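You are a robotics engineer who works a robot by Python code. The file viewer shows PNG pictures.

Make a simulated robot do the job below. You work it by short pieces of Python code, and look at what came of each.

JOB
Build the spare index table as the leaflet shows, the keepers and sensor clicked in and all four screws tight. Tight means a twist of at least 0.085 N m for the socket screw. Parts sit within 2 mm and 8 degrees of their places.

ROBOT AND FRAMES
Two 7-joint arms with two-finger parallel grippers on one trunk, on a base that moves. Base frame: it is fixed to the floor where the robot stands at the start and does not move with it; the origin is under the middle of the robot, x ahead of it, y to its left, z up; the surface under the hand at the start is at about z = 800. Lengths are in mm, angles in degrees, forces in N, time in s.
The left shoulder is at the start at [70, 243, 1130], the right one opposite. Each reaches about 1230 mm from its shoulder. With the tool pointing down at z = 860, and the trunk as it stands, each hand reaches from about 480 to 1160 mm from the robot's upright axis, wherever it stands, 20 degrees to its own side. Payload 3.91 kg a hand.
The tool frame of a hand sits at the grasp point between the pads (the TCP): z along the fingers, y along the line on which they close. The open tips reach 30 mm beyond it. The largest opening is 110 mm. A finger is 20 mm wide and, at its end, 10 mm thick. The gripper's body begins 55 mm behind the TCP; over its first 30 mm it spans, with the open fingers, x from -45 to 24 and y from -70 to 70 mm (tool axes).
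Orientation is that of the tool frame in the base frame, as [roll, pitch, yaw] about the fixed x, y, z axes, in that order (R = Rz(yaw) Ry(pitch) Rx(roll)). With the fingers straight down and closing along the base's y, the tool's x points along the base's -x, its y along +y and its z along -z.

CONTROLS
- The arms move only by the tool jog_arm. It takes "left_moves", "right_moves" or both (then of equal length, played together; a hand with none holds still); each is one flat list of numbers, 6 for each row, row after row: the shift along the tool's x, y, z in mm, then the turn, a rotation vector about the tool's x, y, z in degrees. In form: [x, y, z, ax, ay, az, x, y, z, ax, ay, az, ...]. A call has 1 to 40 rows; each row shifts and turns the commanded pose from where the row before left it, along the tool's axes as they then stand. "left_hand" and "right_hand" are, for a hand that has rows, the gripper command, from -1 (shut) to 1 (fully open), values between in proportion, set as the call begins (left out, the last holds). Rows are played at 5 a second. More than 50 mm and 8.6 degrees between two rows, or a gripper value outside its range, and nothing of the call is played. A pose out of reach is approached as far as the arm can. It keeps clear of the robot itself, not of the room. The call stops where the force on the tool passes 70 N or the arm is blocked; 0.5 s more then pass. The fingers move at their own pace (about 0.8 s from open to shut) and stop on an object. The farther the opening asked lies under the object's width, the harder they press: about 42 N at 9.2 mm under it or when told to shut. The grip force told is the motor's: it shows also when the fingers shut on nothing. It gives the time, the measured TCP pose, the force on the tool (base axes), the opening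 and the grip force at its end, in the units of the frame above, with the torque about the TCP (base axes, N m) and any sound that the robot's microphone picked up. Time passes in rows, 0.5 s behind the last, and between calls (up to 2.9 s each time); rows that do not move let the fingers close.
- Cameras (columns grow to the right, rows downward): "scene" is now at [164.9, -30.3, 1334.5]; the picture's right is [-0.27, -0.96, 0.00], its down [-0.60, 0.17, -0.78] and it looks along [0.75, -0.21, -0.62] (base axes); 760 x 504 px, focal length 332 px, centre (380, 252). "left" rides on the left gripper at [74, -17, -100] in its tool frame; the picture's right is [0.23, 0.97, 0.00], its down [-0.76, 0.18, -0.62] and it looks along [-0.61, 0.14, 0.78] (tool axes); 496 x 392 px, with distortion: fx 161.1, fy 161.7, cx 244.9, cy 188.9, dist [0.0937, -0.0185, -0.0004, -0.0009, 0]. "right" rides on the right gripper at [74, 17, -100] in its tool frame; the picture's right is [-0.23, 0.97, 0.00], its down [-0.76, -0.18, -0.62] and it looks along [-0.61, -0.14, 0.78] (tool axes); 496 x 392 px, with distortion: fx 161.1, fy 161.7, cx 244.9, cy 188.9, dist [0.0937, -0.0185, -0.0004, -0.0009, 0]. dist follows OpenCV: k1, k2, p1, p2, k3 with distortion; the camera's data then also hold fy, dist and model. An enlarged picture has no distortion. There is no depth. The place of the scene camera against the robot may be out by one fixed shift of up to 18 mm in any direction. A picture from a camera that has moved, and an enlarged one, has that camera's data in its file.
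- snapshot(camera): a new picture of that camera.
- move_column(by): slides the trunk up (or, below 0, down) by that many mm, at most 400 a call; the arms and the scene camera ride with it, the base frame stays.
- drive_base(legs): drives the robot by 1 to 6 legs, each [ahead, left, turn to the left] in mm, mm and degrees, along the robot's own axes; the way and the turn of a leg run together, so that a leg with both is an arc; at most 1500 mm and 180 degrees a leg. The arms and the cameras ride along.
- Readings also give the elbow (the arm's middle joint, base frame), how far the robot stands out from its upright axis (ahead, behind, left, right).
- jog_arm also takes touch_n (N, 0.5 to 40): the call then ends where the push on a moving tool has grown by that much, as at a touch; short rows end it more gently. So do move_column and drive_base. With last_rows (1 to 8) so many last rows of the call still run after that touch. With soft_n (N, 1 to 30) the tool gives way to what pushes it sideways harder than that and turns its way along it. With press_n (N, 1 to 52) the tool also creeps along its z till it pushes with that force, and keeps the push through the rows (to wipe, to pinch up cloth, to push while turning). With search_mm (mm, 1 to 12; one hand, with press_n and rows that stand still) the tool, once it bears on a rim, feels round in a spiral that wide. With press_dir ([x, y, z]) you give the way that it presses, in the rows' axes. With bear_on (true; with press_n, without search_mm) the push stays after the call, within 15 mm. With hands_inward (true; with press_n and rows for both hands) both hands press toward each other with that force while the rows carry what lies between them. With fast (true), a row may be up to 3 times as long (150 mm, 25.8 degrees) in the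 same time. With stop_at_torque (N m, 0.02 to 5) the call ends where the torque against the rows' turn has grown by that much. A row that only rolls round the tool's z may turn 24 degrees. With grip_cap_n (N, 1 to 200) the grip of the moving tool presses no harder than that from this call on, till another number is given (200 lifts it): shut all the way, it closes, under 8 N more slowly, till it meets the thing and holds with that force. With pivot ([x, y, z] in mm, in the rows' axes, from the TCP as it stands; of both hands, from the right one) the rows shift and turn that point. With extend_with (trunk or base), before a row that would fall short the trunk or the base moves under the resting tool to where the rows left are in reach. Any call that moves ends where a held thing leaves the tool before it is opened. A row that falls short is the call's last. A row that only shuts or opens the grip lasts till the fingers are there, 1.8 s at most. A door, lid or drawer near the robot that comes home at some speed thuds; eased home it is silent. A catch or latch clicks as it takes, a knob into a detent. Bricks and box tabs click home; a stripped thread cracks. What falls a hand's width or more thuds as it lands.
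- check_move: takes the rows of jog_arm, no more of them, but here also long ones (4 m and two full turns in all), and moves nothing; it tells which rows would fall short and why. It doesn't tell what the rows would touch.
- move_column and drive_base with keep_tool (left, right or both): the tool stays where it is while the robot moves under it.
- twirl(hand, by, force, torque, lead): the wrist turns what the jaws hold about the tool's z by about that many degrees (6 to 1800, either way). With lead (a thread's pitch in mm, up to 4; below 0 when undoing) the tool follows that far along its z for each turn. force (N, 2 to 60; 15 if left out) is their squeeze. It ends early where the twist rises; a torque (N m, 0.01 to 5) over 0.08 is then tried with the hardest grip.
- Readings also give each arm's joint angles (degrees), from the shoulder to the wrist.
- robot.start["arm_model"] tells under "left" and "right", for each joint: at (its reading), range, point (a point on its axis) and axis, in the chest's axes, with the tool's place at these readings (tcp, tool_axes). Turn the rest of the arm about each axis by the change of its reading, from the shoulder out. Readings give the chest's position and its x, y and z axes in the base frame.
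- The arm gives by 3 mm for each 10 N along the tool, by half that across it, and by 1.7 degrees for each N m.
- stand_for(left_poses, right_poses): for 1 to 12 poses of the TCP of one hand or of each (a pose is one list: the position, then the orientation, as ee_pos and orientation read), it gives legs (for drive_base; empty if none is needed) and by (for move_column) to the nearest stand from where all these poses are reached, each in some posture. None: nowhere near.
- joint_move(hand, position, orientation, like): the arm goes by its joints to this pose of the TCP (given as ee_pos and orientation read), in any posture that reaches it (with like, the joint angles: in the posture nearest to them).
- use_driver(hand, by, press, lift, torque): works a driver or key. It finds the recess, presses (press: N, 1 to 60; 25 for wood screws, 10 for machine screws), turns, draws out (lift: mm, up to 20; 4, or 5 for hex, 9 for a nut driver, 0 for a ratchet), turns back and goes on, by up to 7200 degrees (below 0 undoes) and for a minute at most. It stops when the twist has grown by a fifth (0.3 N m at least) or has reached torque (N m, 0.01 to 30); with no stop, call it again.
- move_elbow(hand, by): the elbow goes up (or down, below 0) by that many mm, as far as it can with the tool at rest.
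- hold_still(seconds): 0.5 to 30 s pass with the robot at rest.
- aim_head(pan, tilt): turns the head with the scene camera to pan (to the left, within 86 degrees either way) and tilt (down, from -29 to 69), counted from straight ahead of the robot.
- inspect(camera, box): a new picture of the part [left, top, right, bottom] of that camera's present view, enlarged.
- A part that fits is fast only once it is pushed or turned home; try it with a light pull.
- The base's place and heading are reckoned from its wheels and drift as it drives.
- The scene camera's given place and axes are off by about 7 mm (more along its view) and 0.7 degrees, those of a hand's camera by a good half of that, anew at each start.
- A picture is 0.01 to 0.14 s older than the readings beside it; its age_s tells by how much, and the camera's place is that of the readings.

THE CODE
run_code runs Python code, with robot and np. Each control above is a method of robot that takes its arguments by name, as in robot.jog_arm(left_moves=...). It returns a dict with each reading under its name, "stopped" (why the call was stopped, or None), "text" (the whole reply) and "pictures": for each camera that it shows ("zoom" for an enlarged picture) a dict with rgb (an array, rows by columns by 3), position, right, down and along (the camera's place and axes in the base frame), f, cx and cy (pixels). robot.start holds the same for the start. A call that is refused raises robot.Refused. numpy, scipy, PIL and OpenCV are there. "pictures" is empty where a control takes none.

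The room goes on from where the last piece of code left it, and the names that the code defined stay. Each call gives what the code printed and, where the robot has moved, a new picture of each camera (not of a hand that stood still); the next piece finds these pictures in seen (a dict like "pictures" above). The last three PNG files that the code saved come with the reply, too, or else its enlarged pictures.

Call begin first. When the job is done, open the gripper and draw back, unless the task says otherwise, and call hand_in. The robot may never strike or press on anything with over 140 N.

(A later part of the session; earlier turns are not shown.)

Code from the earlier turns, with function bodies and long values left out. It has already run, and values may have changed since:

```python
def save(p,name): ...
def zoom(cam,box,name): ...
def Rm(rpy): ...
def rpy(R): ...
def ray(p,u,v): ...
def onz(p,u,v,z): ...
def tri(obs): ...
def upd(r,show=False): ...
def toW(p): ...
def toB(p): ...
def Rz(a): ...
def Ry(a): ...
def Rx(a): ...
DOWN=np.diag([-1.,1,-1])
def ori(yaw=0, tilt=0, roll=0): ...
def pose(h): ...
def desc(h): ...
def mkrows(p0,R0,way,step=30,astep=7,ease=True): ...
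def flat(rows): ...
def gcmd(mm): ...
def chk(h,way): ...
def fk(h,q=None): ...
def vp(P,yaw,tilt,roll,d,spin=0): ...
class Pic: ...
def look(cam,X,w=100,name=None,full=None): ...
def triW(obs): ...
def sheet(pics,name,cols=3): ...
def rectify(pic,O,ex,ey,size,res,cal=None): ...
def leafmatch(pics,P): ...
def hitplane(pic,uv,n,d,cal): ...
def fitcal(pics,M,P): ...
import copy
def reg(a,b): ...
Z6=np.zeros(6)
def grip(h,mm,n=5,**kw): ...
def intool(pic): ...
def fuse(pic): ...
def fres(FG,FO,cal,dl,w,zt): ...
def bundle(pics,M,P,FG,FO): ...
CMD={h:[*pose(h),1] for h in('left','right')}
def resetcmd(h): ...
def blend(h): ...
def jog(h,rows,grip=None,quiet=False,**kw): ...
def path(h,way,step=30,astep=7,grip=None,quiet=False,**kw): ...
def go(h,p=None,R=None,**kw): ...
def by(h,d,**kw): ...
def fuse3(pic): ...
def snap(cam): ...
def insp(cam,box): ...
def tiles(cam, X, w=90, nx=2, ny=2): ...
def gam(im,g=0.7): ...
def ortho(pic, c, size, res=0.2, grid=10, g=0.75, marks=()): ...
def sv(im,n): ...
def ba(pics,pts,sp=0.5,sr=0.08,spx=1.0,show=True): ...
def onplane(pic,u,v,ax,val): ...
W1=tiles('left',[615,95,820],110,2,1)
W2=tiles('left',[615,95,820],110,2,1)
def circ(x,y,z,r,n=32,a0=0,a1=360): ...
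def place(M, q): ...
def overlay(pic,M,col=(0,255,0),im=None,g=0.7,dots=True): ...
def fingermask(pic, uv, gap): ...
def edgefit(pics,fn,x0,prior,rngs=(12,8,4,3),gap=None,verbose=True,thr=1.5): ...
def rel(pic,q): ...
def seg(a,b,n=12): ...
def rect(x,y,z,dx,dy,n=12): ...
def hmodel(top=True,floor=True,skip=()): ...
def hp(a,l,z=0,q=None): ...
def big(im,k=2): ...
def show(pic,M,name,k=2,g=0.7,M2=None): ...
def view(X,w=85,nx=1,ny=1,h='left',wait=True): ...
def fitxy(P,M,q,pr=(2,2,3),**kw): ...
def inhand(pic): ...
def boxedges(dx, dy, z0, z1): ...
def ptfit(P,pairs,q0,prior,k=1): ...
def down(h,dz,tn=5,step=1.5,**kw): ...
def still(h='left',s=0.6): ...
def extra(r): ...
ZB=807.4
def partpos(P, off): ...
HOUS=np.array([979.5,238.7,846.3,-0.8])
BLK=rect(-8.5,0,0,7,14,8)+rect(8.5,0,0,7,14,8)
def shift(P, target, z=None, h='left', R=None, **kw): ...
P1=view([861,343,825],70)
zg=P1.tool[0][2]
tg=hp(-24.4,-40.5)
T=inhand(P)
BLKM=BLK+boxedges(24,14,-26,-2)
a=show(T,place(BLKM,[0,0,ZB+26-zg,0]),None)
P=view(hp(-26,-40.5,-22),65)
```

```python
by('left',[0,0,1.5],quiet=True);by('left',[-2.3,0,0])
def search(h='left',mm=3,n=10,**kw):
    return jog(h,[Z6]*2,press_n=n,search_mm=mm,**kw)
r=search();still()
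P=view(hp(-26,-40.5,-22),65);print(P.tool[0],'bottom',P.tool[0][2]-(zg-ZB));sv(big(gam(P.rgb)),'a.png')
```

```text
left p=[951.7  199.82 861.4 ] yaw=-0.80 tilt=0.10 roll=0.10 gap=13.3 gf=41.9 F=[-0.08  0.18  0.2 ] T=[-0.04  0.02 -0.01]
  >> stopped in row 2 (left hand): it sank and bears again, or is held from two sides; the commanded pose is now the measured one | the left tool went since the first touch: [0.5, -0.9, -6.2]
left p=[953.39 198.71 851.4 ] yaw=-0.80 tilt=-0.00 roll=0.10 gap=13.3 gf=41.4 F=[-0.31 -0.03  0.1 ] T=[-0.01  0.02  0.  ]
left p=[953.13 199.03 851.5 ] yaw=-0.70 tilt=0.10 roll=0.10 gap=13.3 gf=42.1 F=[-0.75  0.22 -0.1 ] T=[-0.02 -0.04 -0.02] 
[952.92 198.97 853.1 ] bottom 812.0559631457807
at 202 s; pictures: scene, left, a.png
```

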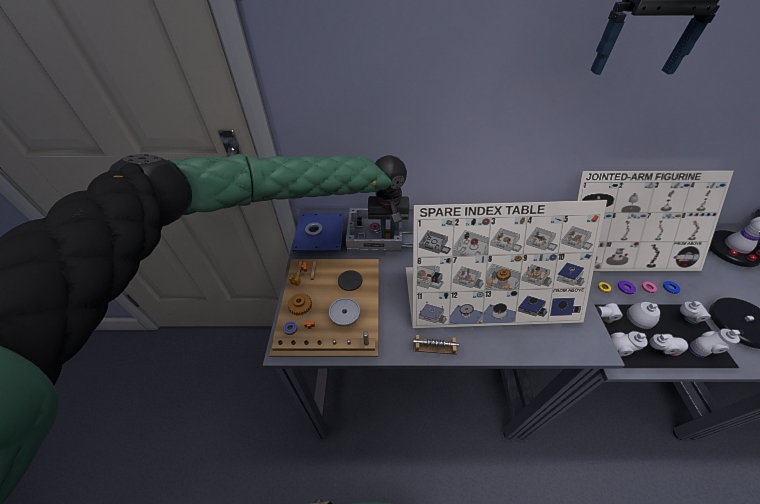

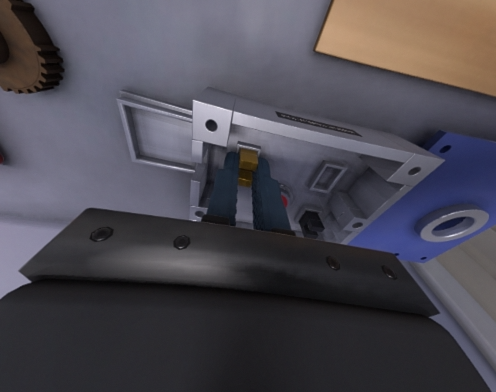

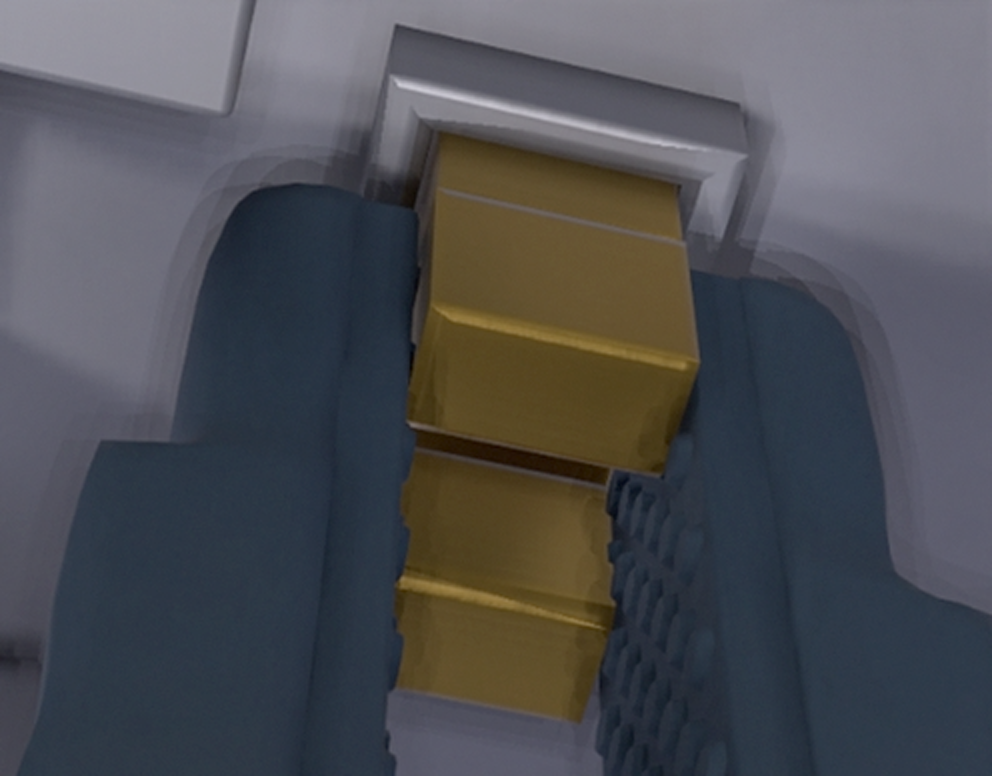

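```python
grip('left',20,n=4)
by('left',[0,0,60],step=12)
path('left',[([880,340,915],ori(40)),([788.5,448.75,880],ori(70.5))],grip=gcmd(24))
P=view([788.5,448.75,828],70)
q=fitxy(P,BLK,[788.5,448.75,833.4,70.5],rngs=(6,4,2))
show(P,place(BLKM,q),'a.png');print(P.tool[0])
```

```text
left p=[953.23 199.07 850.9 ] yaw=-0.80 tilt=-0.00 roll=0.20 gap=20.5 gf=0.2 F=[ 0.69  0.41 -0.1 ] T=[-0.01 -0.03 -0.01]
left p=[952.26 199.53 912.9 ] yaw=-0.70 tilt=0.10 roll=0.20 gap=20.5 gf=0.0 F=[0.46 0.2  0.6 ] T=[-0.01  0.02 -0.03]
left p=[789.02 448.28 879.6 ] yaw=70.40 tilt=-0.00 roll=0.30 gap=24.3 gf=0.1 F=[-0.24  0.55 -0.1 ] T=[ 0.   -0.01  0.  ]
fit [789.51 449.36  70.7 ] n 51 of 64 med|r| 0.16 in1px 0.90
[789.62 448.83 880.68]
at 209 s; pictures: scene, left, a.png
```

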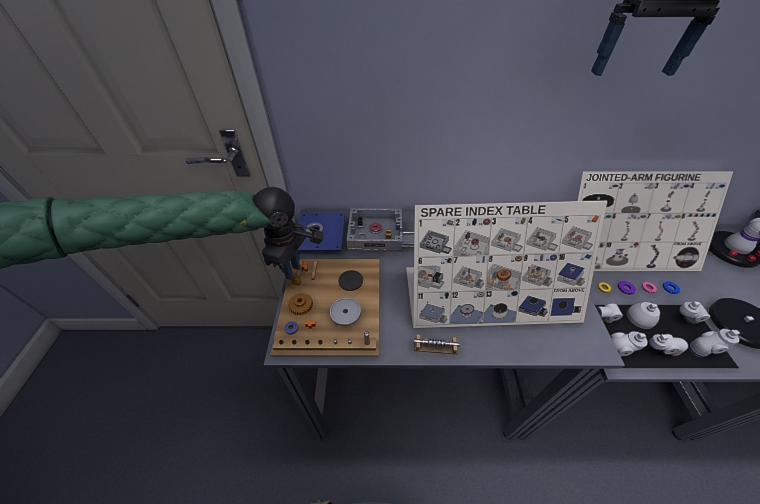

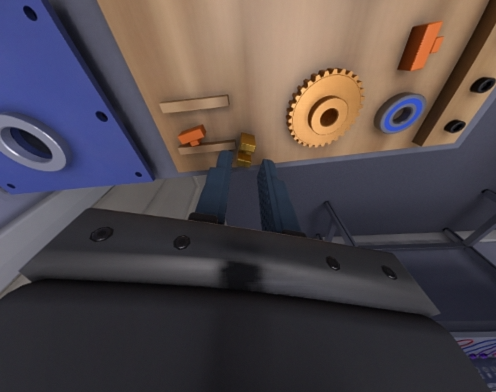

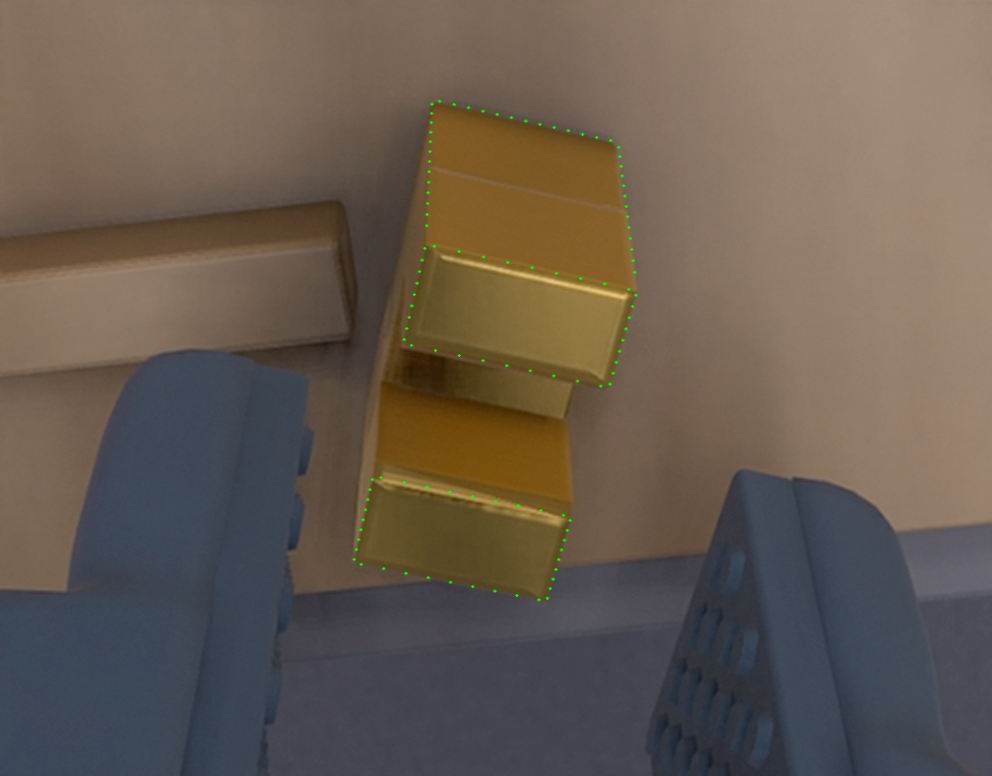

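```python
def show2(P,Mw,Mh,name,k=2,g=0.7):
    # Mw in the table's frame (red), Mh in the hand's frame (green)
    p,R=P.tool;Rh=R@DOWN
    return show(P,[m@Rh.T+p for m in Mh],name,k,g,M2=Mw)
def hmodel(top=True,floor=True,skip=()):
    M=[]
    if top:
        for a in(-60,60):
            for l in(-70,70): M+=[circ(a,l,0,3.6,16)]
        M+=[circ(0,72,0,4.45,16),circ(20,-72,0,4.45,16)]
    if floor:
        if 'L' not in skip: M+=rect(-25.4,40.2,-28.3,30.6,20.6,8)
        if 'R' not in skip: M+=rect(-25.4,-40.2,-28.3,30.6,20.6,8)
    return M
HOUS=np.array([978.9,239.0,846.3,-0.8])
shift(P,q[:2],850,R=ori(q[3]),step=6,touch_n=5)
grip('left',0,n=7)
P1=view([788,449,825],70);zg=P1.tool[0][2];print(P1.tool[0])
by('left',[0,0,62],step=12)
tg=hp(-25.4,40.2)
path('left',[([900,340,912],ori(35)),([tg[0]-0.5,tg[1],910],ori(HOUS[3])),([tg[0]-0.5,tg[1],864],ori(HOUS[3]))],step=25)
P=view(hp(-26,40.5,-22),65);print(P.tool[0],tg)
qh=edgefit(inhand(P),lambda x:place(BLKM,[x[0],x[1],ZB+26-zg,0]),[0,0],[1,1],rngs=(8,5,3))
show2(P,place(hmodel(),HOUS),place(BLKM,[*qh,ZB+26-zg,0]),'a.png');
```

```text
left p=[789.27 449.47 850.  ] yaw=70.60 tilt=-0.10 roll=0.10 gap=24.3 gf=0.0 F=[-0.84  0.18  0.3 ] T=[-0.03  0.01  0.01]
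left p=[789.22 448.58 849.3 ] yaw=70.60 tilt=-0.10 roll=0.20 gap=13.3 gf=41.9 F=[-0.77  0.76 -0.5 ] T=[-0.02 -0.02  0.01]
[788.65 448.85 849.96]
left p=[788.33 448.63 911.8 ] yaw=70.60 tilt=-0.10 roll=0.20 gap=13.3 gf=41.6 F=[ 0.79 -0.31 -0.9 ] T=[ 0.01  0.01 -0.01]
left p=[953.91 279.69 864.2 ] yaw=-0.70 tilt=0.20 roll=-0.20 gap=13.3 gf=42.3 F=[ 0.06 -0.63 -1.  ] T=[0.03 0.01 0.01]
[954.2  279.34 864.51] [954.06 279.55 846.3 ]
fit [ 0.62 -0.22] n 71 of 100 med|r| 0.44 in1px 0.79
at 219 s; pictures: scene, left, a.png
```

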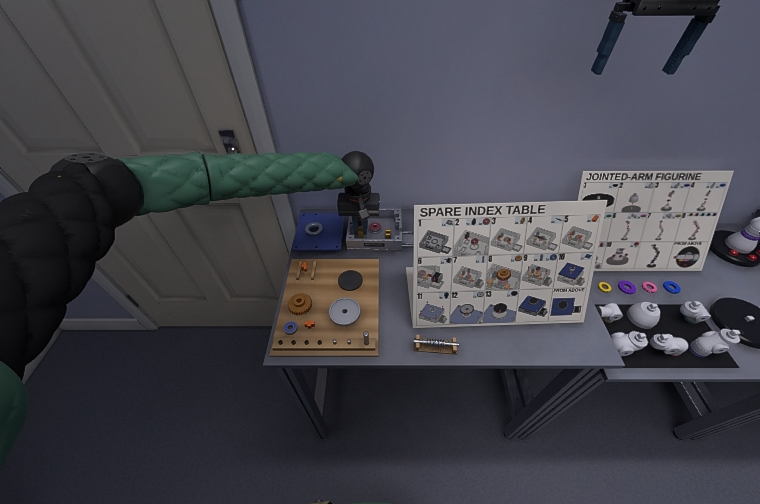

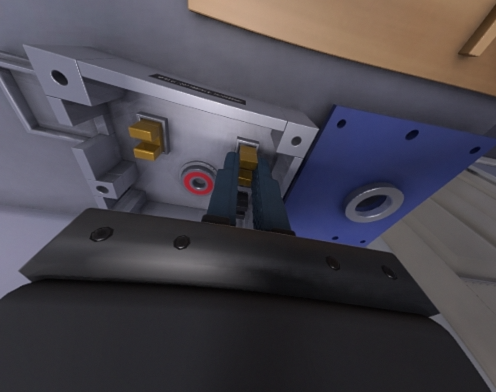

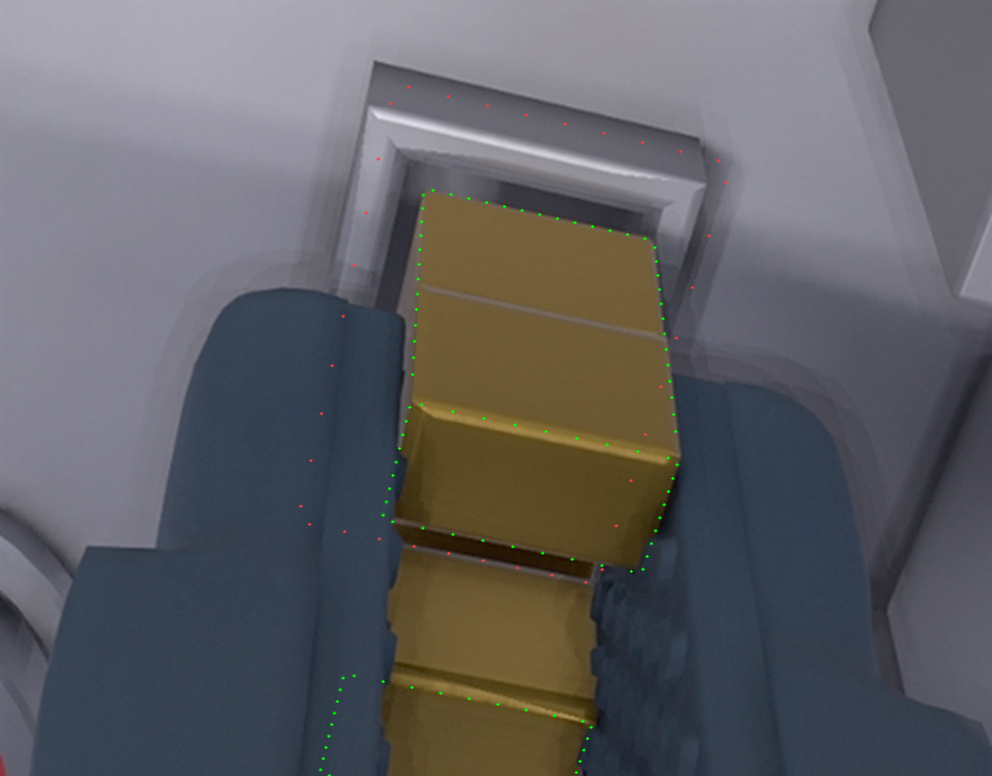

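```python
a,b=P.onz(368/2,106/2,818),P.onz(706/2,184/2,818);c=(a+b)/2+Rz(-0.8)@[15.3,0,0];print(a,b,c)
shift(P,[c[0]-qh[0]-0.5,c[1]-qh[1]],862.3)
r=search();still()
P=view(hp(-26,40.5,-22),65);print(P.tool[0],'bottom',P.tool[0][2]-(zg-ZB));sv(big(gam(P.rgb)),'a.png')
```

```text
[940.34 268.24 818.  ] [940.53 288.98 818.  ] [955.73 278.39 818.  ]
left p=[955.64 279.46 862.3 ] yaw=-0.70 tilt=0.10 roll=-0.20 gap=13.3 gf=42.1 F=[-0.45  0.02 -0.8 ] T=[-0.01 -0.03 -0.02]
  >> stopped in row 2 (left hand): it sank and bears again, or is held from two sides; the commanded pose is now the measured one | the left tool went since the first touch: [-0.8, -1.1, 0.5]
left p=[955.12 278.91 854.6 ] yaw=-1.20 tilt=0.50 roll=1.20 gap=13.3 gf=41.8 F=[ 0.71  4.13 -1.  ] T=[ 0.16 -0.05 -0.02]
left p=[954.86 279.01 854.5 ] yaw=-1.10 tilt=0.50 roll=0.90 gap=13.3 gf=42.5 F=[ 1.27  2.08 -0.6 ] T=[ 0.06 -0.03  0.01] 
[954.34 278.78 854.83] bottom 812.2690050913174
at 227 s; pictures: scene, left, a.png
```

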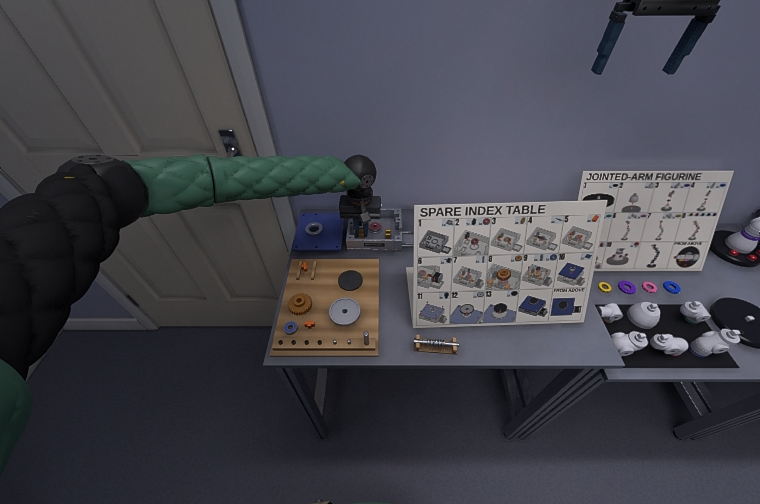

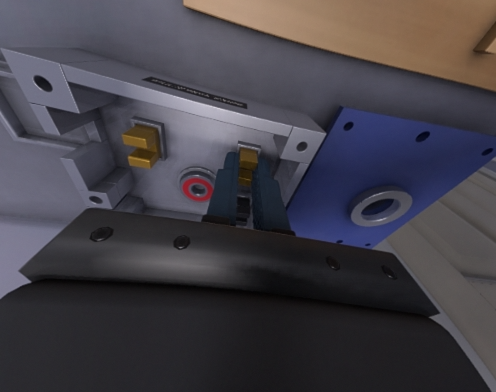

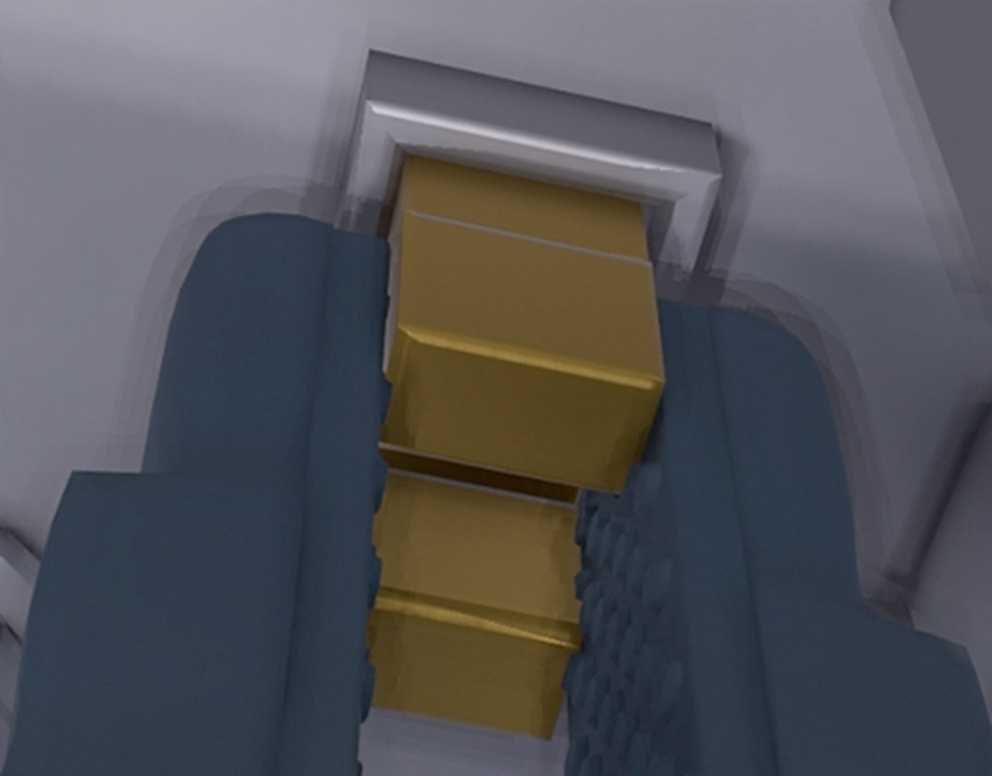

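```python
r=down('left',2,6,1,quiet=True)
grip('left',20,n=4)
by('left',[0,0,40],step=12)
go('left',[975,240,915],ori(0),grip=1)
P=view(hp(0,0,-10),125,2,2)
def fithous(P,**kw):
    return edgefit(P,lambda q:place(hmodel(floor=False),q),HOUS,[3,3,3,2],**kw)
q=fithous(P);Pr=rel(P,q)
for l in(40.3,-40.3): edgefit(Pr,lambda x:place(BLK,x),[-24.6,l,-8.5,0],[1.5,1.5,1.5,2],rngs=(5,3,2))
show(P,place(hmodel(),q),'a.png',k=1.5)
```

```text
left p=[954.26 278.64 852.5 ] yaw=-1.20 tilt=0.40 roll=0.90 gap=19.9 gf=0.0 F=[ 0.04 -0.09 -0.2 ] T=[ 0.02  0.01 -0.03]
left p=[953.73 278.85 891.8 ] yaw=-1.10 tilt=0.40 roll=0.90 gap=19.9 gf=0.0 F=[-0.64  0.7   0.5 ] T=[-0.01 -0.01  0.01]
left p=[974.38 240.07 914.6 ] yaw=-0.10 tilt=0.10 roll=-0.50 gap=109.5 gf=0.0 F=[ 0.89 -0.05 -0.1 ] T=[-0.   -0.02  0.  ]
fit [980.42 238.47 844.65  -0.75] n 69 of 96 med|r| 0.43 in1px 0.88
fit [-24.19  40.67 -10.4   -0.12] n 64 of 64 med|r| 0.35 in1px 0.86
fit [-23.95 -40.8  -10.84   0.14] n 64 of 64 med|r| 0.47 in1px 0.92
at 233 s; pictures: scene, left, a.png
```

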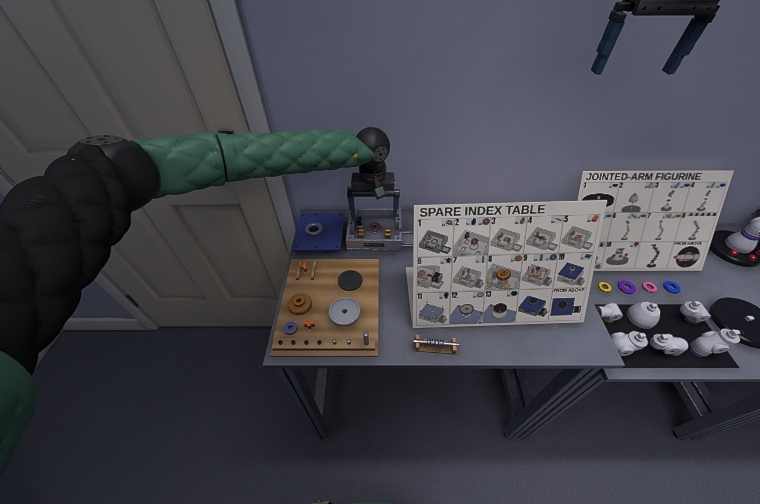

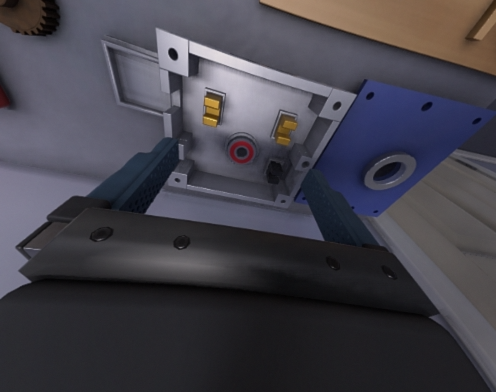

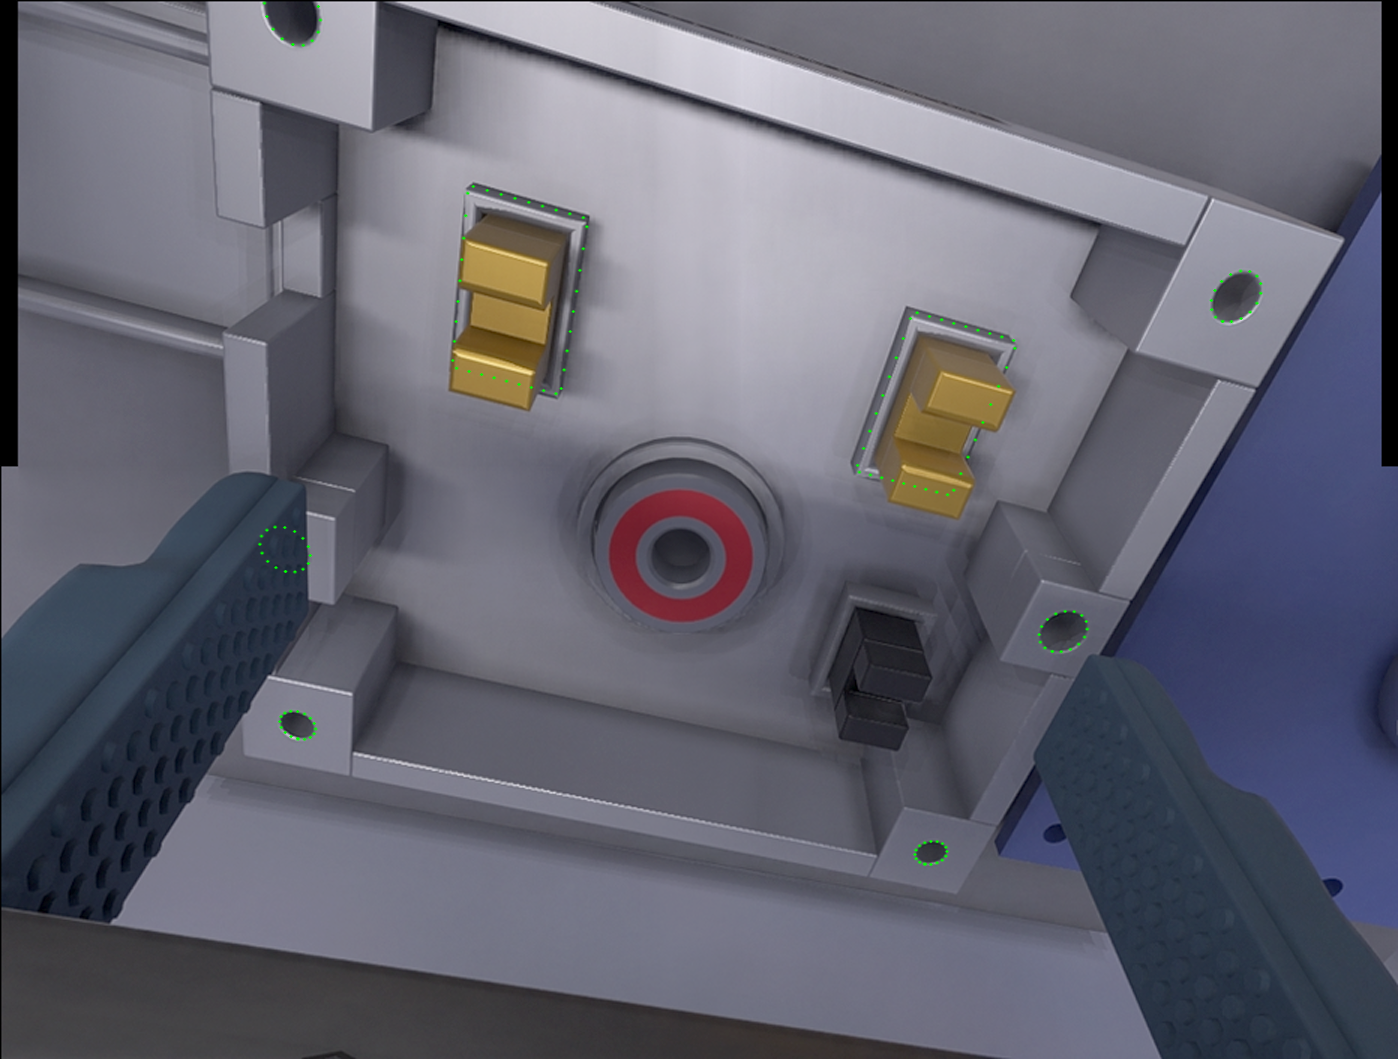

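```python
HOUS=np.array([979.6,238.6,846.3,-0.75])
path('left',[([850,330,960],ori(30)),([630,280,960],ori(80)),([608,93.5,920],ori(85.8)),([608,93.5,880],ori(85.8))],grip=gcmd(34))
P=view([608,93.5,820],75,1,2)
sv(ortho(P,[608,93.5,820],(130,50),0.1,grid=5),'a.png')
print(triW([(W1,228,85),(W2,274,503-391)]),triW([(W1,657,232),(W2,648,617-391)]))
```

```text
left p=[607.27  94.96 879.6 ] yaw=85.30 tilt=-0.10 roll=0.00 gap=33.5 gf=0.0 F=[0.05 0.13 0.6 ] T=[-0.02  0.    0.01]
(array([604.11,  41.76, 823.31]), [0.82, 0.82]) (array([611.84, 146.26, 822.52]), [0.67, 0.67])
at 239 s; pictures: scene, left, a.png
```

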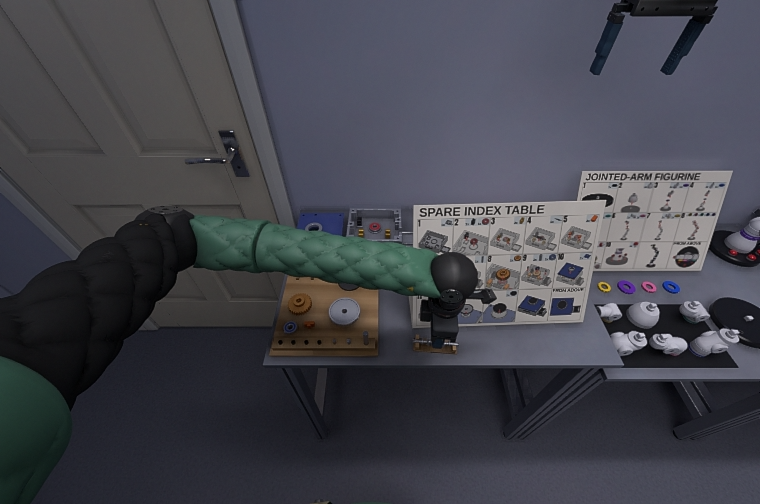

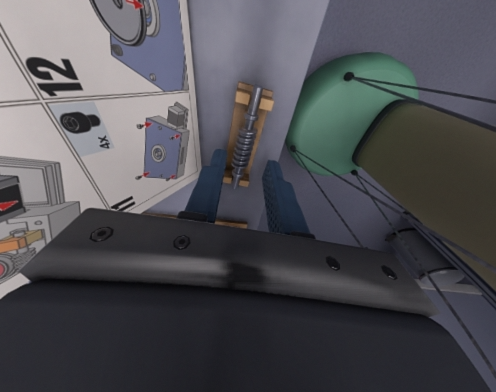

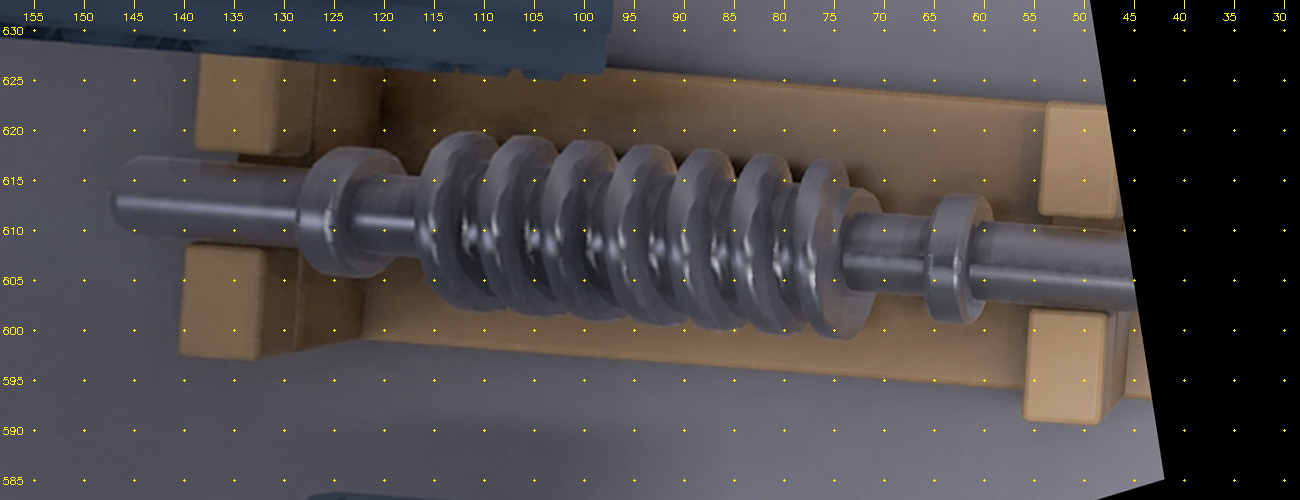

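```python
shift(P,[609.3,93.3],844.5,R=ori(85.8),step=6,touch_n=5)
grip('left',0,n=8)
P1=view([609,80,820],80);zg=P1.tool[0][2];print(P1.tool[0])
by('left',[0,0,15],step=4);by('left',[0,0,50],step=12)
still()
P=view(CMD['left'][0]+[0,-10,-25],85,1,2);T=inhand(P)
sv(np.rot90(ortho(T,[0,0,820-zg],(50,130),0.1,grid=5),0).copy(),'a.png')
```

```text
left p=[609.32  93.02 844.9 ] yaw=85.90 tilt=-0.10 roll=0.00 gap=33.5 gf=0.1 F=[-0.1  -0.26  0.2 ] T=[ 0.02 -0.    0.01]
left p=[611.04  92.57 843.8 ] yaw=85.90 tilt=-0.10 roll=0.00 gap=16.7 gf=41.9 F=[ 0.26 -0.1  -0.7 ] T=[-0.01 -0.02 -0.03]
[609.84  92.29 844.39]
left p=[607.97  92.87 859.3 ] yaw=85.90 tilt=-0.10 roll=0.00 gap=16.7 gf=41.6 F=[-0.41 -0.07 -1.1 ] T=[ 0.04 -0.02  0.  ]
left p=[609.48  92.65 909.7 ] yaw=85.90 tilt=-0.10 roll=0.00 gap=16.7 gf=41.6 F=[-0.08  0.18 -1.  ] T=[-0.   -0.02  0.01]
left p=[609.48  92.65 909.5 ] yaw=85.90 tilt=-0.10 roll=0.00 gap=16.7 gf=42.1 F=[ 0.66 -0.26 -0.6 ] T=[ 0.03 -0.01  0.  ]
at 248 s; pictures: scene, left, a.png
```

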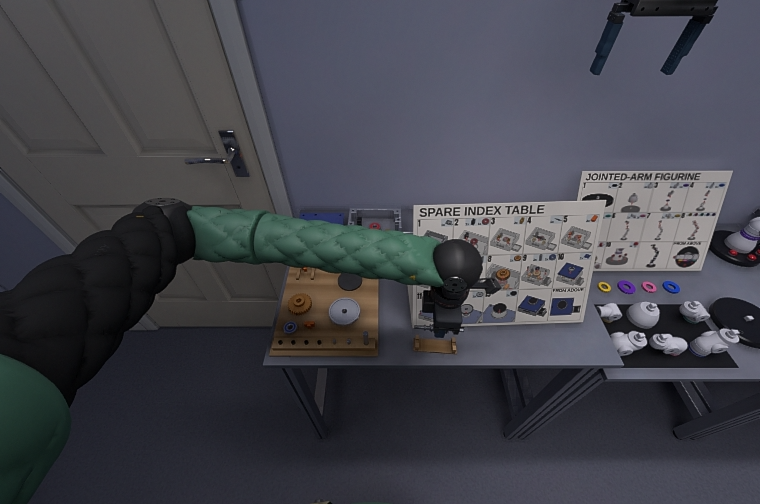

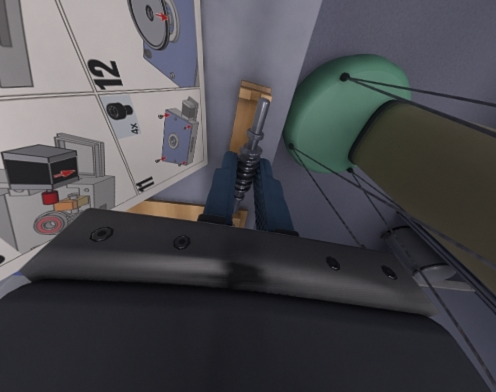

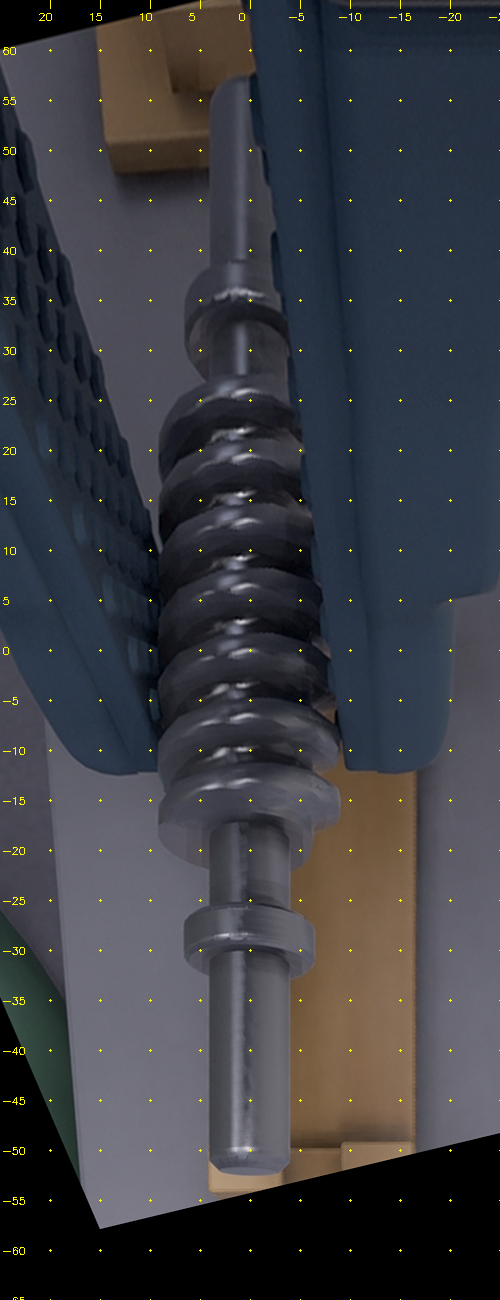

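```python
wz=820-zg
tg=hp(-24.6,0)
path('left',[([610,100,960],ori(86)),([630,300,960],ori(86)),([860,320,940],ori(89)),([tg[0],tg[1]-1.1,915],ori(89.25)),([tg[0],tg[1]-1.1,872],ori(89.25))],step=25)
P=view(hp(-24.6,-15,-5),75,1,2);print(P.tool[0],tg)
sv(ortho(P,[tg[0],tg[1],837.3],(130,50),0.1,grid=5),'a.png')
sv(ortho(P,[tg[0],tg[1],P.tool[0][2]+wz],(130,50),0.1,grid=5),'b.png')
```

```text
left p=[955.32 236.98 871.1 ] yaw=89.20 tilt=-0.00 roll=-0.40 gap=16.7 gf=41.5 F=[ 0.07  0.58 -1.7 ] T=[ 0.02  0.04 -0.03]
[954.74 238.13 871.73] [955.   238.92 846.3 ]
at 255 s; pictures: scene, left, a.png, b.png
```

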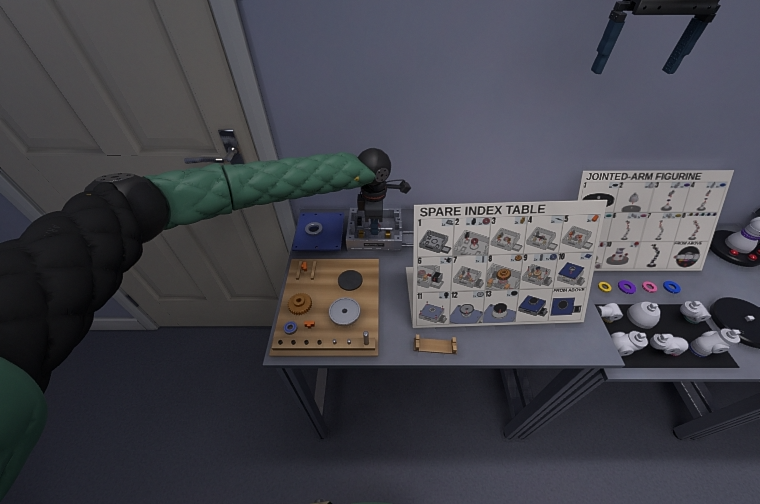

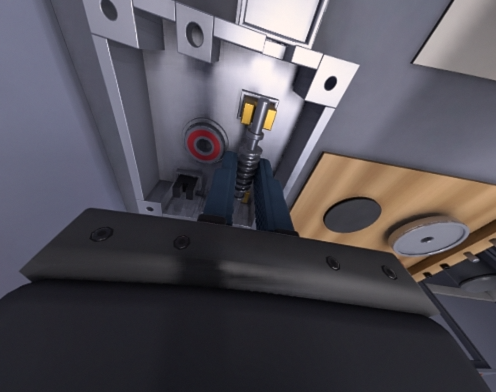

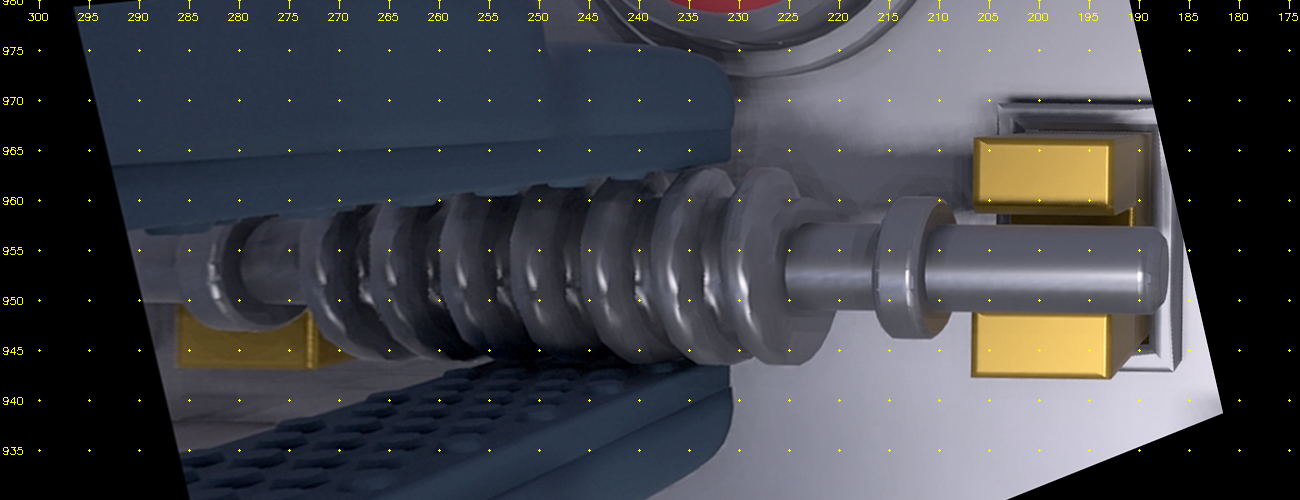

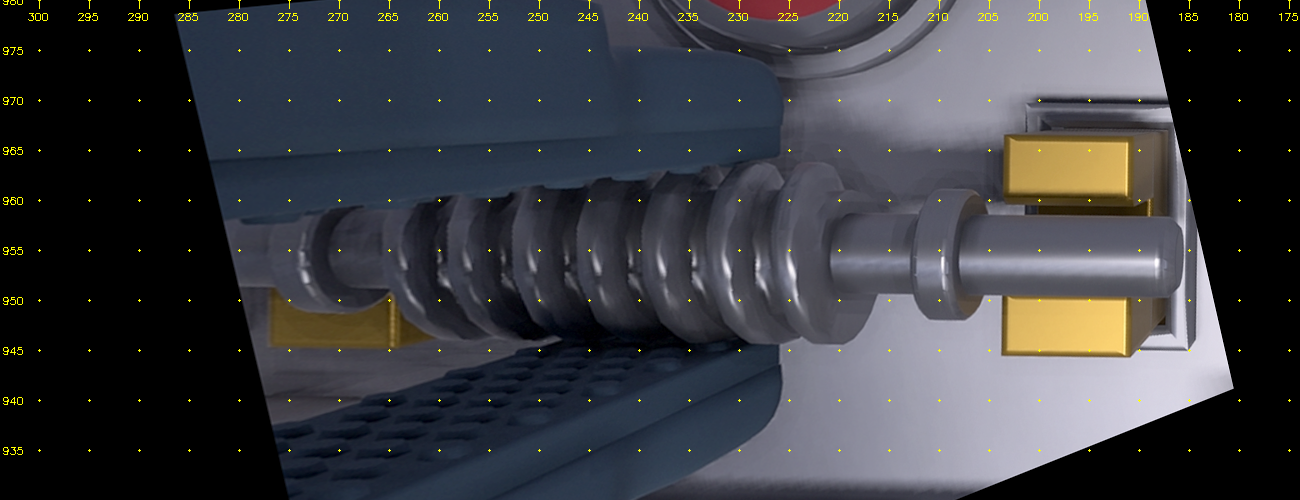

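```python
by('left',[-0.4,0,-3])
r=down('left',22,5,1.2);still()
P=view(hp(-24.6,-15,-15),75,1,2);print(P.tool[0],'axis z',P.tool[0][2]+wz)
sv(ortho(P,[tg[0],tg[1],P.tool[0][2]+wz],(130,50),0.1,grid=5),'a.png')
```

```text
left p=[953.74 238.36 868.9 ] yaw=89.20 tilt=-0.00 roll=-0.40 gap=16.7 gf=42.5 F=[-0.26  0.1  -0.4 ] T=[0.01 0.   0.02]
  >> stopped in row 17 (left hand): the force on the tool changed by as much as was asked; the commanded pose now lies on the row's line, as far along as the tool got | 
left p=[954.49 237.39 852.1 ] yaw=89.20 tilt=-0.00 roll=-0.30 gap=16.7 gf=41.9 F=[-0.21 -0.53 -0.4 ] T=[ 0.01  0.   -0.02]
left p=[954.45 237.48 852.2 ] yaw=89.20 tilt=0.10 roll=-0.40 gap=16.7 gf=41.7 F=[ 0.1   0.26 -0.5 ] T=[ 0.03 -0.04  0.  ] 
[955.04 237.95 851.96] axis z 827.5700964833351
at 261 s; pictures: scene, left, a.png
```

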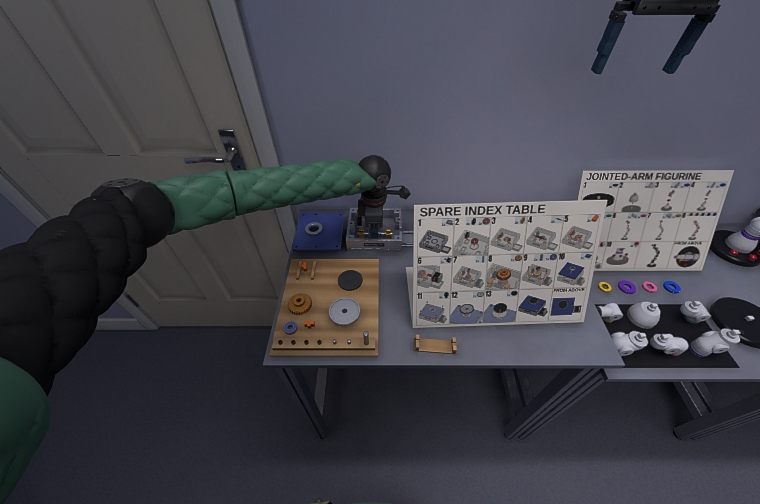

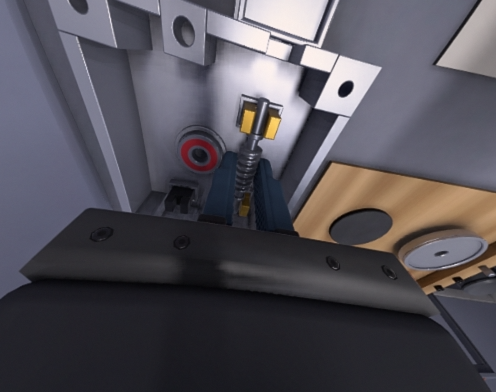

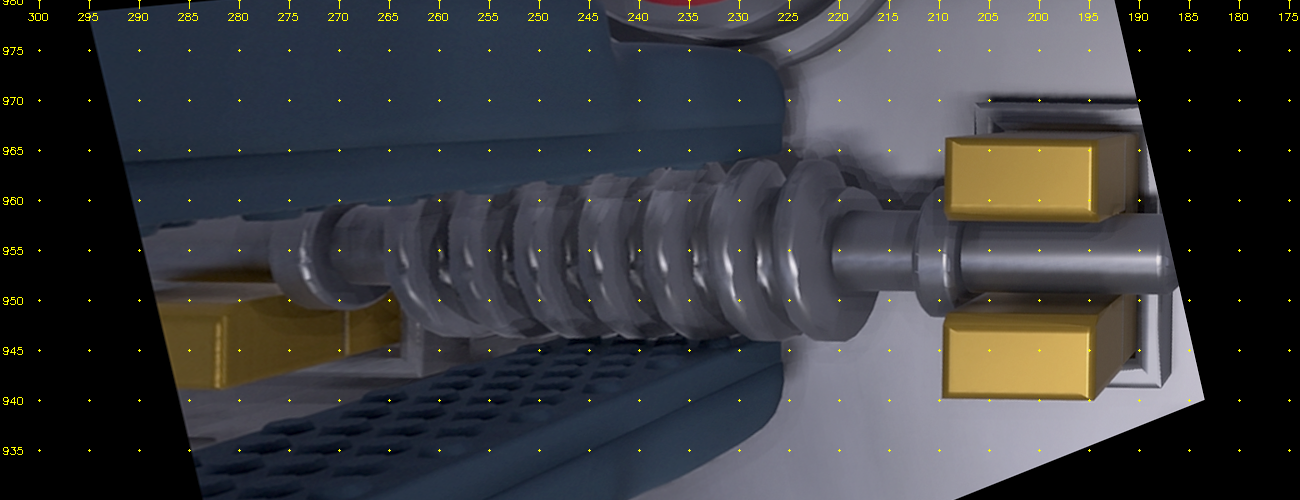

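```python
grip('left',22,n=4)
by('left',[0,0,60],step=12)
path('left',[([880,320,925],ori(45)),([680,391.5,900],ori(3)),([660,391.5,870],ori(3))],grip=gcmd(40))
K=view([660,391.5,815],70);print(K.tool[0])
sheet([ortho(K,[660,391.5,ZB+14],(50,40),0.06,grid=5),big(gam(K.rgb),1.7)],'a.png')
def tipPose(tip,R): return (np.array(tip,float)-30*R[:,2],R)
Ra,Rb=ori(3,-45),ori(0,45)
print(chk('left',[tipPose([690,391,880],Ra),tipPose([660,391,816],Ra),tipPose([660,391,880],Ra),tipPose([810,380,880],ori()),tipPose([810,380,880],Rb),tipPose([810,380,816],Rb)]))
```

```text
left p=[954.4  238.11 851.5 ] yaw=89.20 tilt=-0.10 roll=-0.30 gap=22.0 gf=0.1 F=[0.09 0.04 0.1 ] T=[-0.01 -0.02  0.02]
left p=[955.77 237.72 912.9 ] yaw=89.20 tilt=-0.10 roll=-0.30 gap=22.0 gf=0.0 F=[-0.05 -0.13  0.4 ] T=[-0.02  0.    0.02]
left p=[659.49 392.34 869.9 ] yaw=3.00 tilt=0.10 roll=0.00 gap=39.9 gf=0.1 F=[-0.49  0.11  0.2 ] T=[-0.03 -0.    0.01]
[659.68 391.94 870.51]
left hand would fall short: row 6 (row 6: joint 3, 5 at its end (1 is at the shoulder); short by 23.0 mm and 1.0 degrees; another posture of the arm reaches the last pose; with extend_with the robot looks for a place from which the rows are in reach)
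at 268 s; pictures: scene, left, a.png
```

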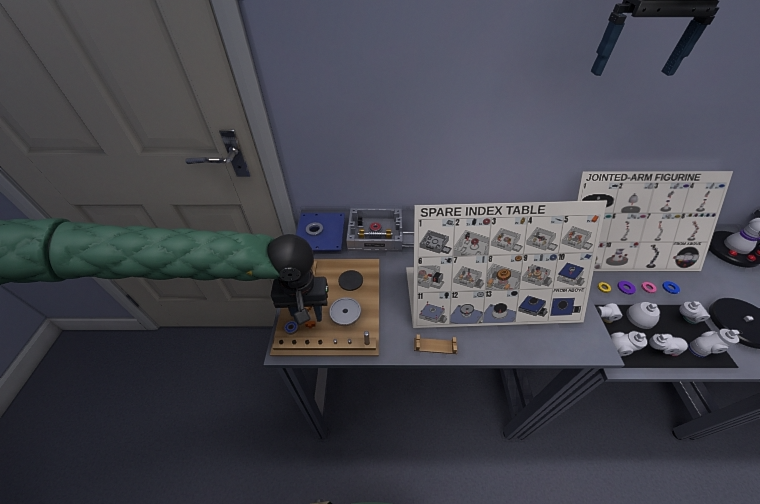

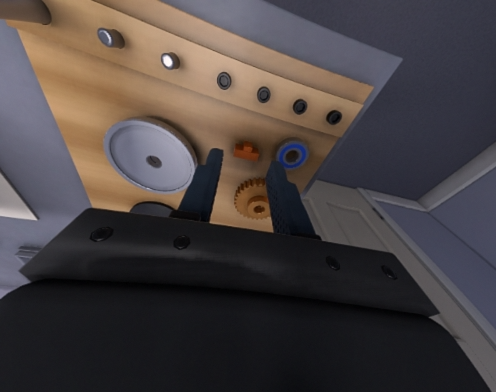

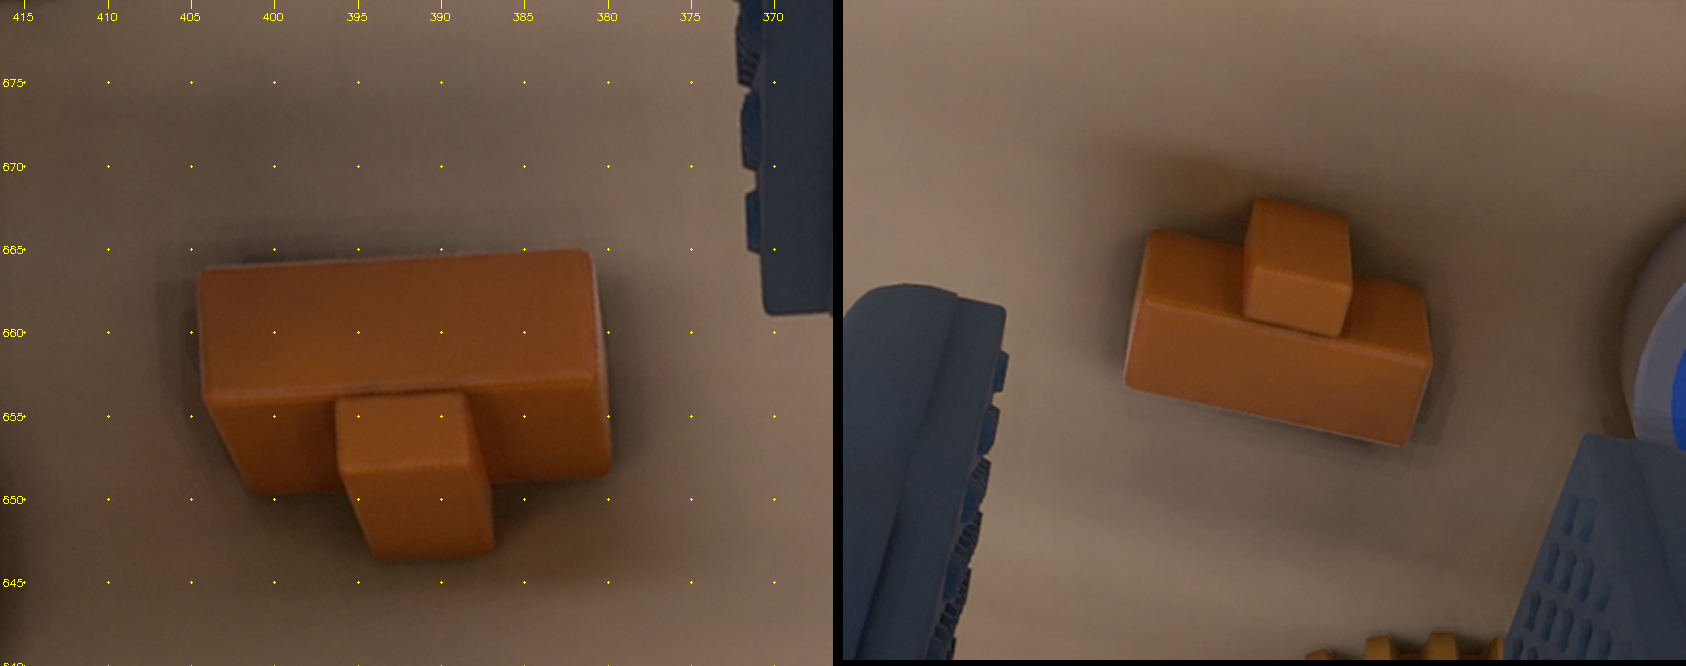

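```python
Ra=ori(2.7,-45)
for yaw in (90,135,180,225,270):
  Rb=ori(yaw,45)
  print(yaw,chk('left',[tipPose([690,391,880],Ra),tipPose([660,391,816],Ra),tipPose([660,391,890],Ra),tipPose([680,391,890],ori(0)),tipPose([680,391,890],ori(yaw/2)),tipPose([680,391,890],ori(yaw)),tipPose([660,391,880],Rb),tipPose([660,391,816],Rb)]))
for yaw in (102.5,):
  Rb=ori(yaw,45);print(chk('left',[tipPose([838,430,880],ori(yaw)),tipPose([838,430,880],Rb),tipPose([838,430,816],Rb)]))
  Rb=ori(yaw+180,-45);print(chk('left',[tipPose([838,430,880],ori(140)),tipPose([838,430,880],ori(yaw+180)),tipPose([838,430,880],Rb),tipPose([838,430,816],Rb)]))
```

```text
90 every row is in reach
135 every row is in reach
180 every row is in reach
225 every row is in reach
270 every row is in reach
every row is in reach
every row is in reach
at 268 s; pictures: scene
```

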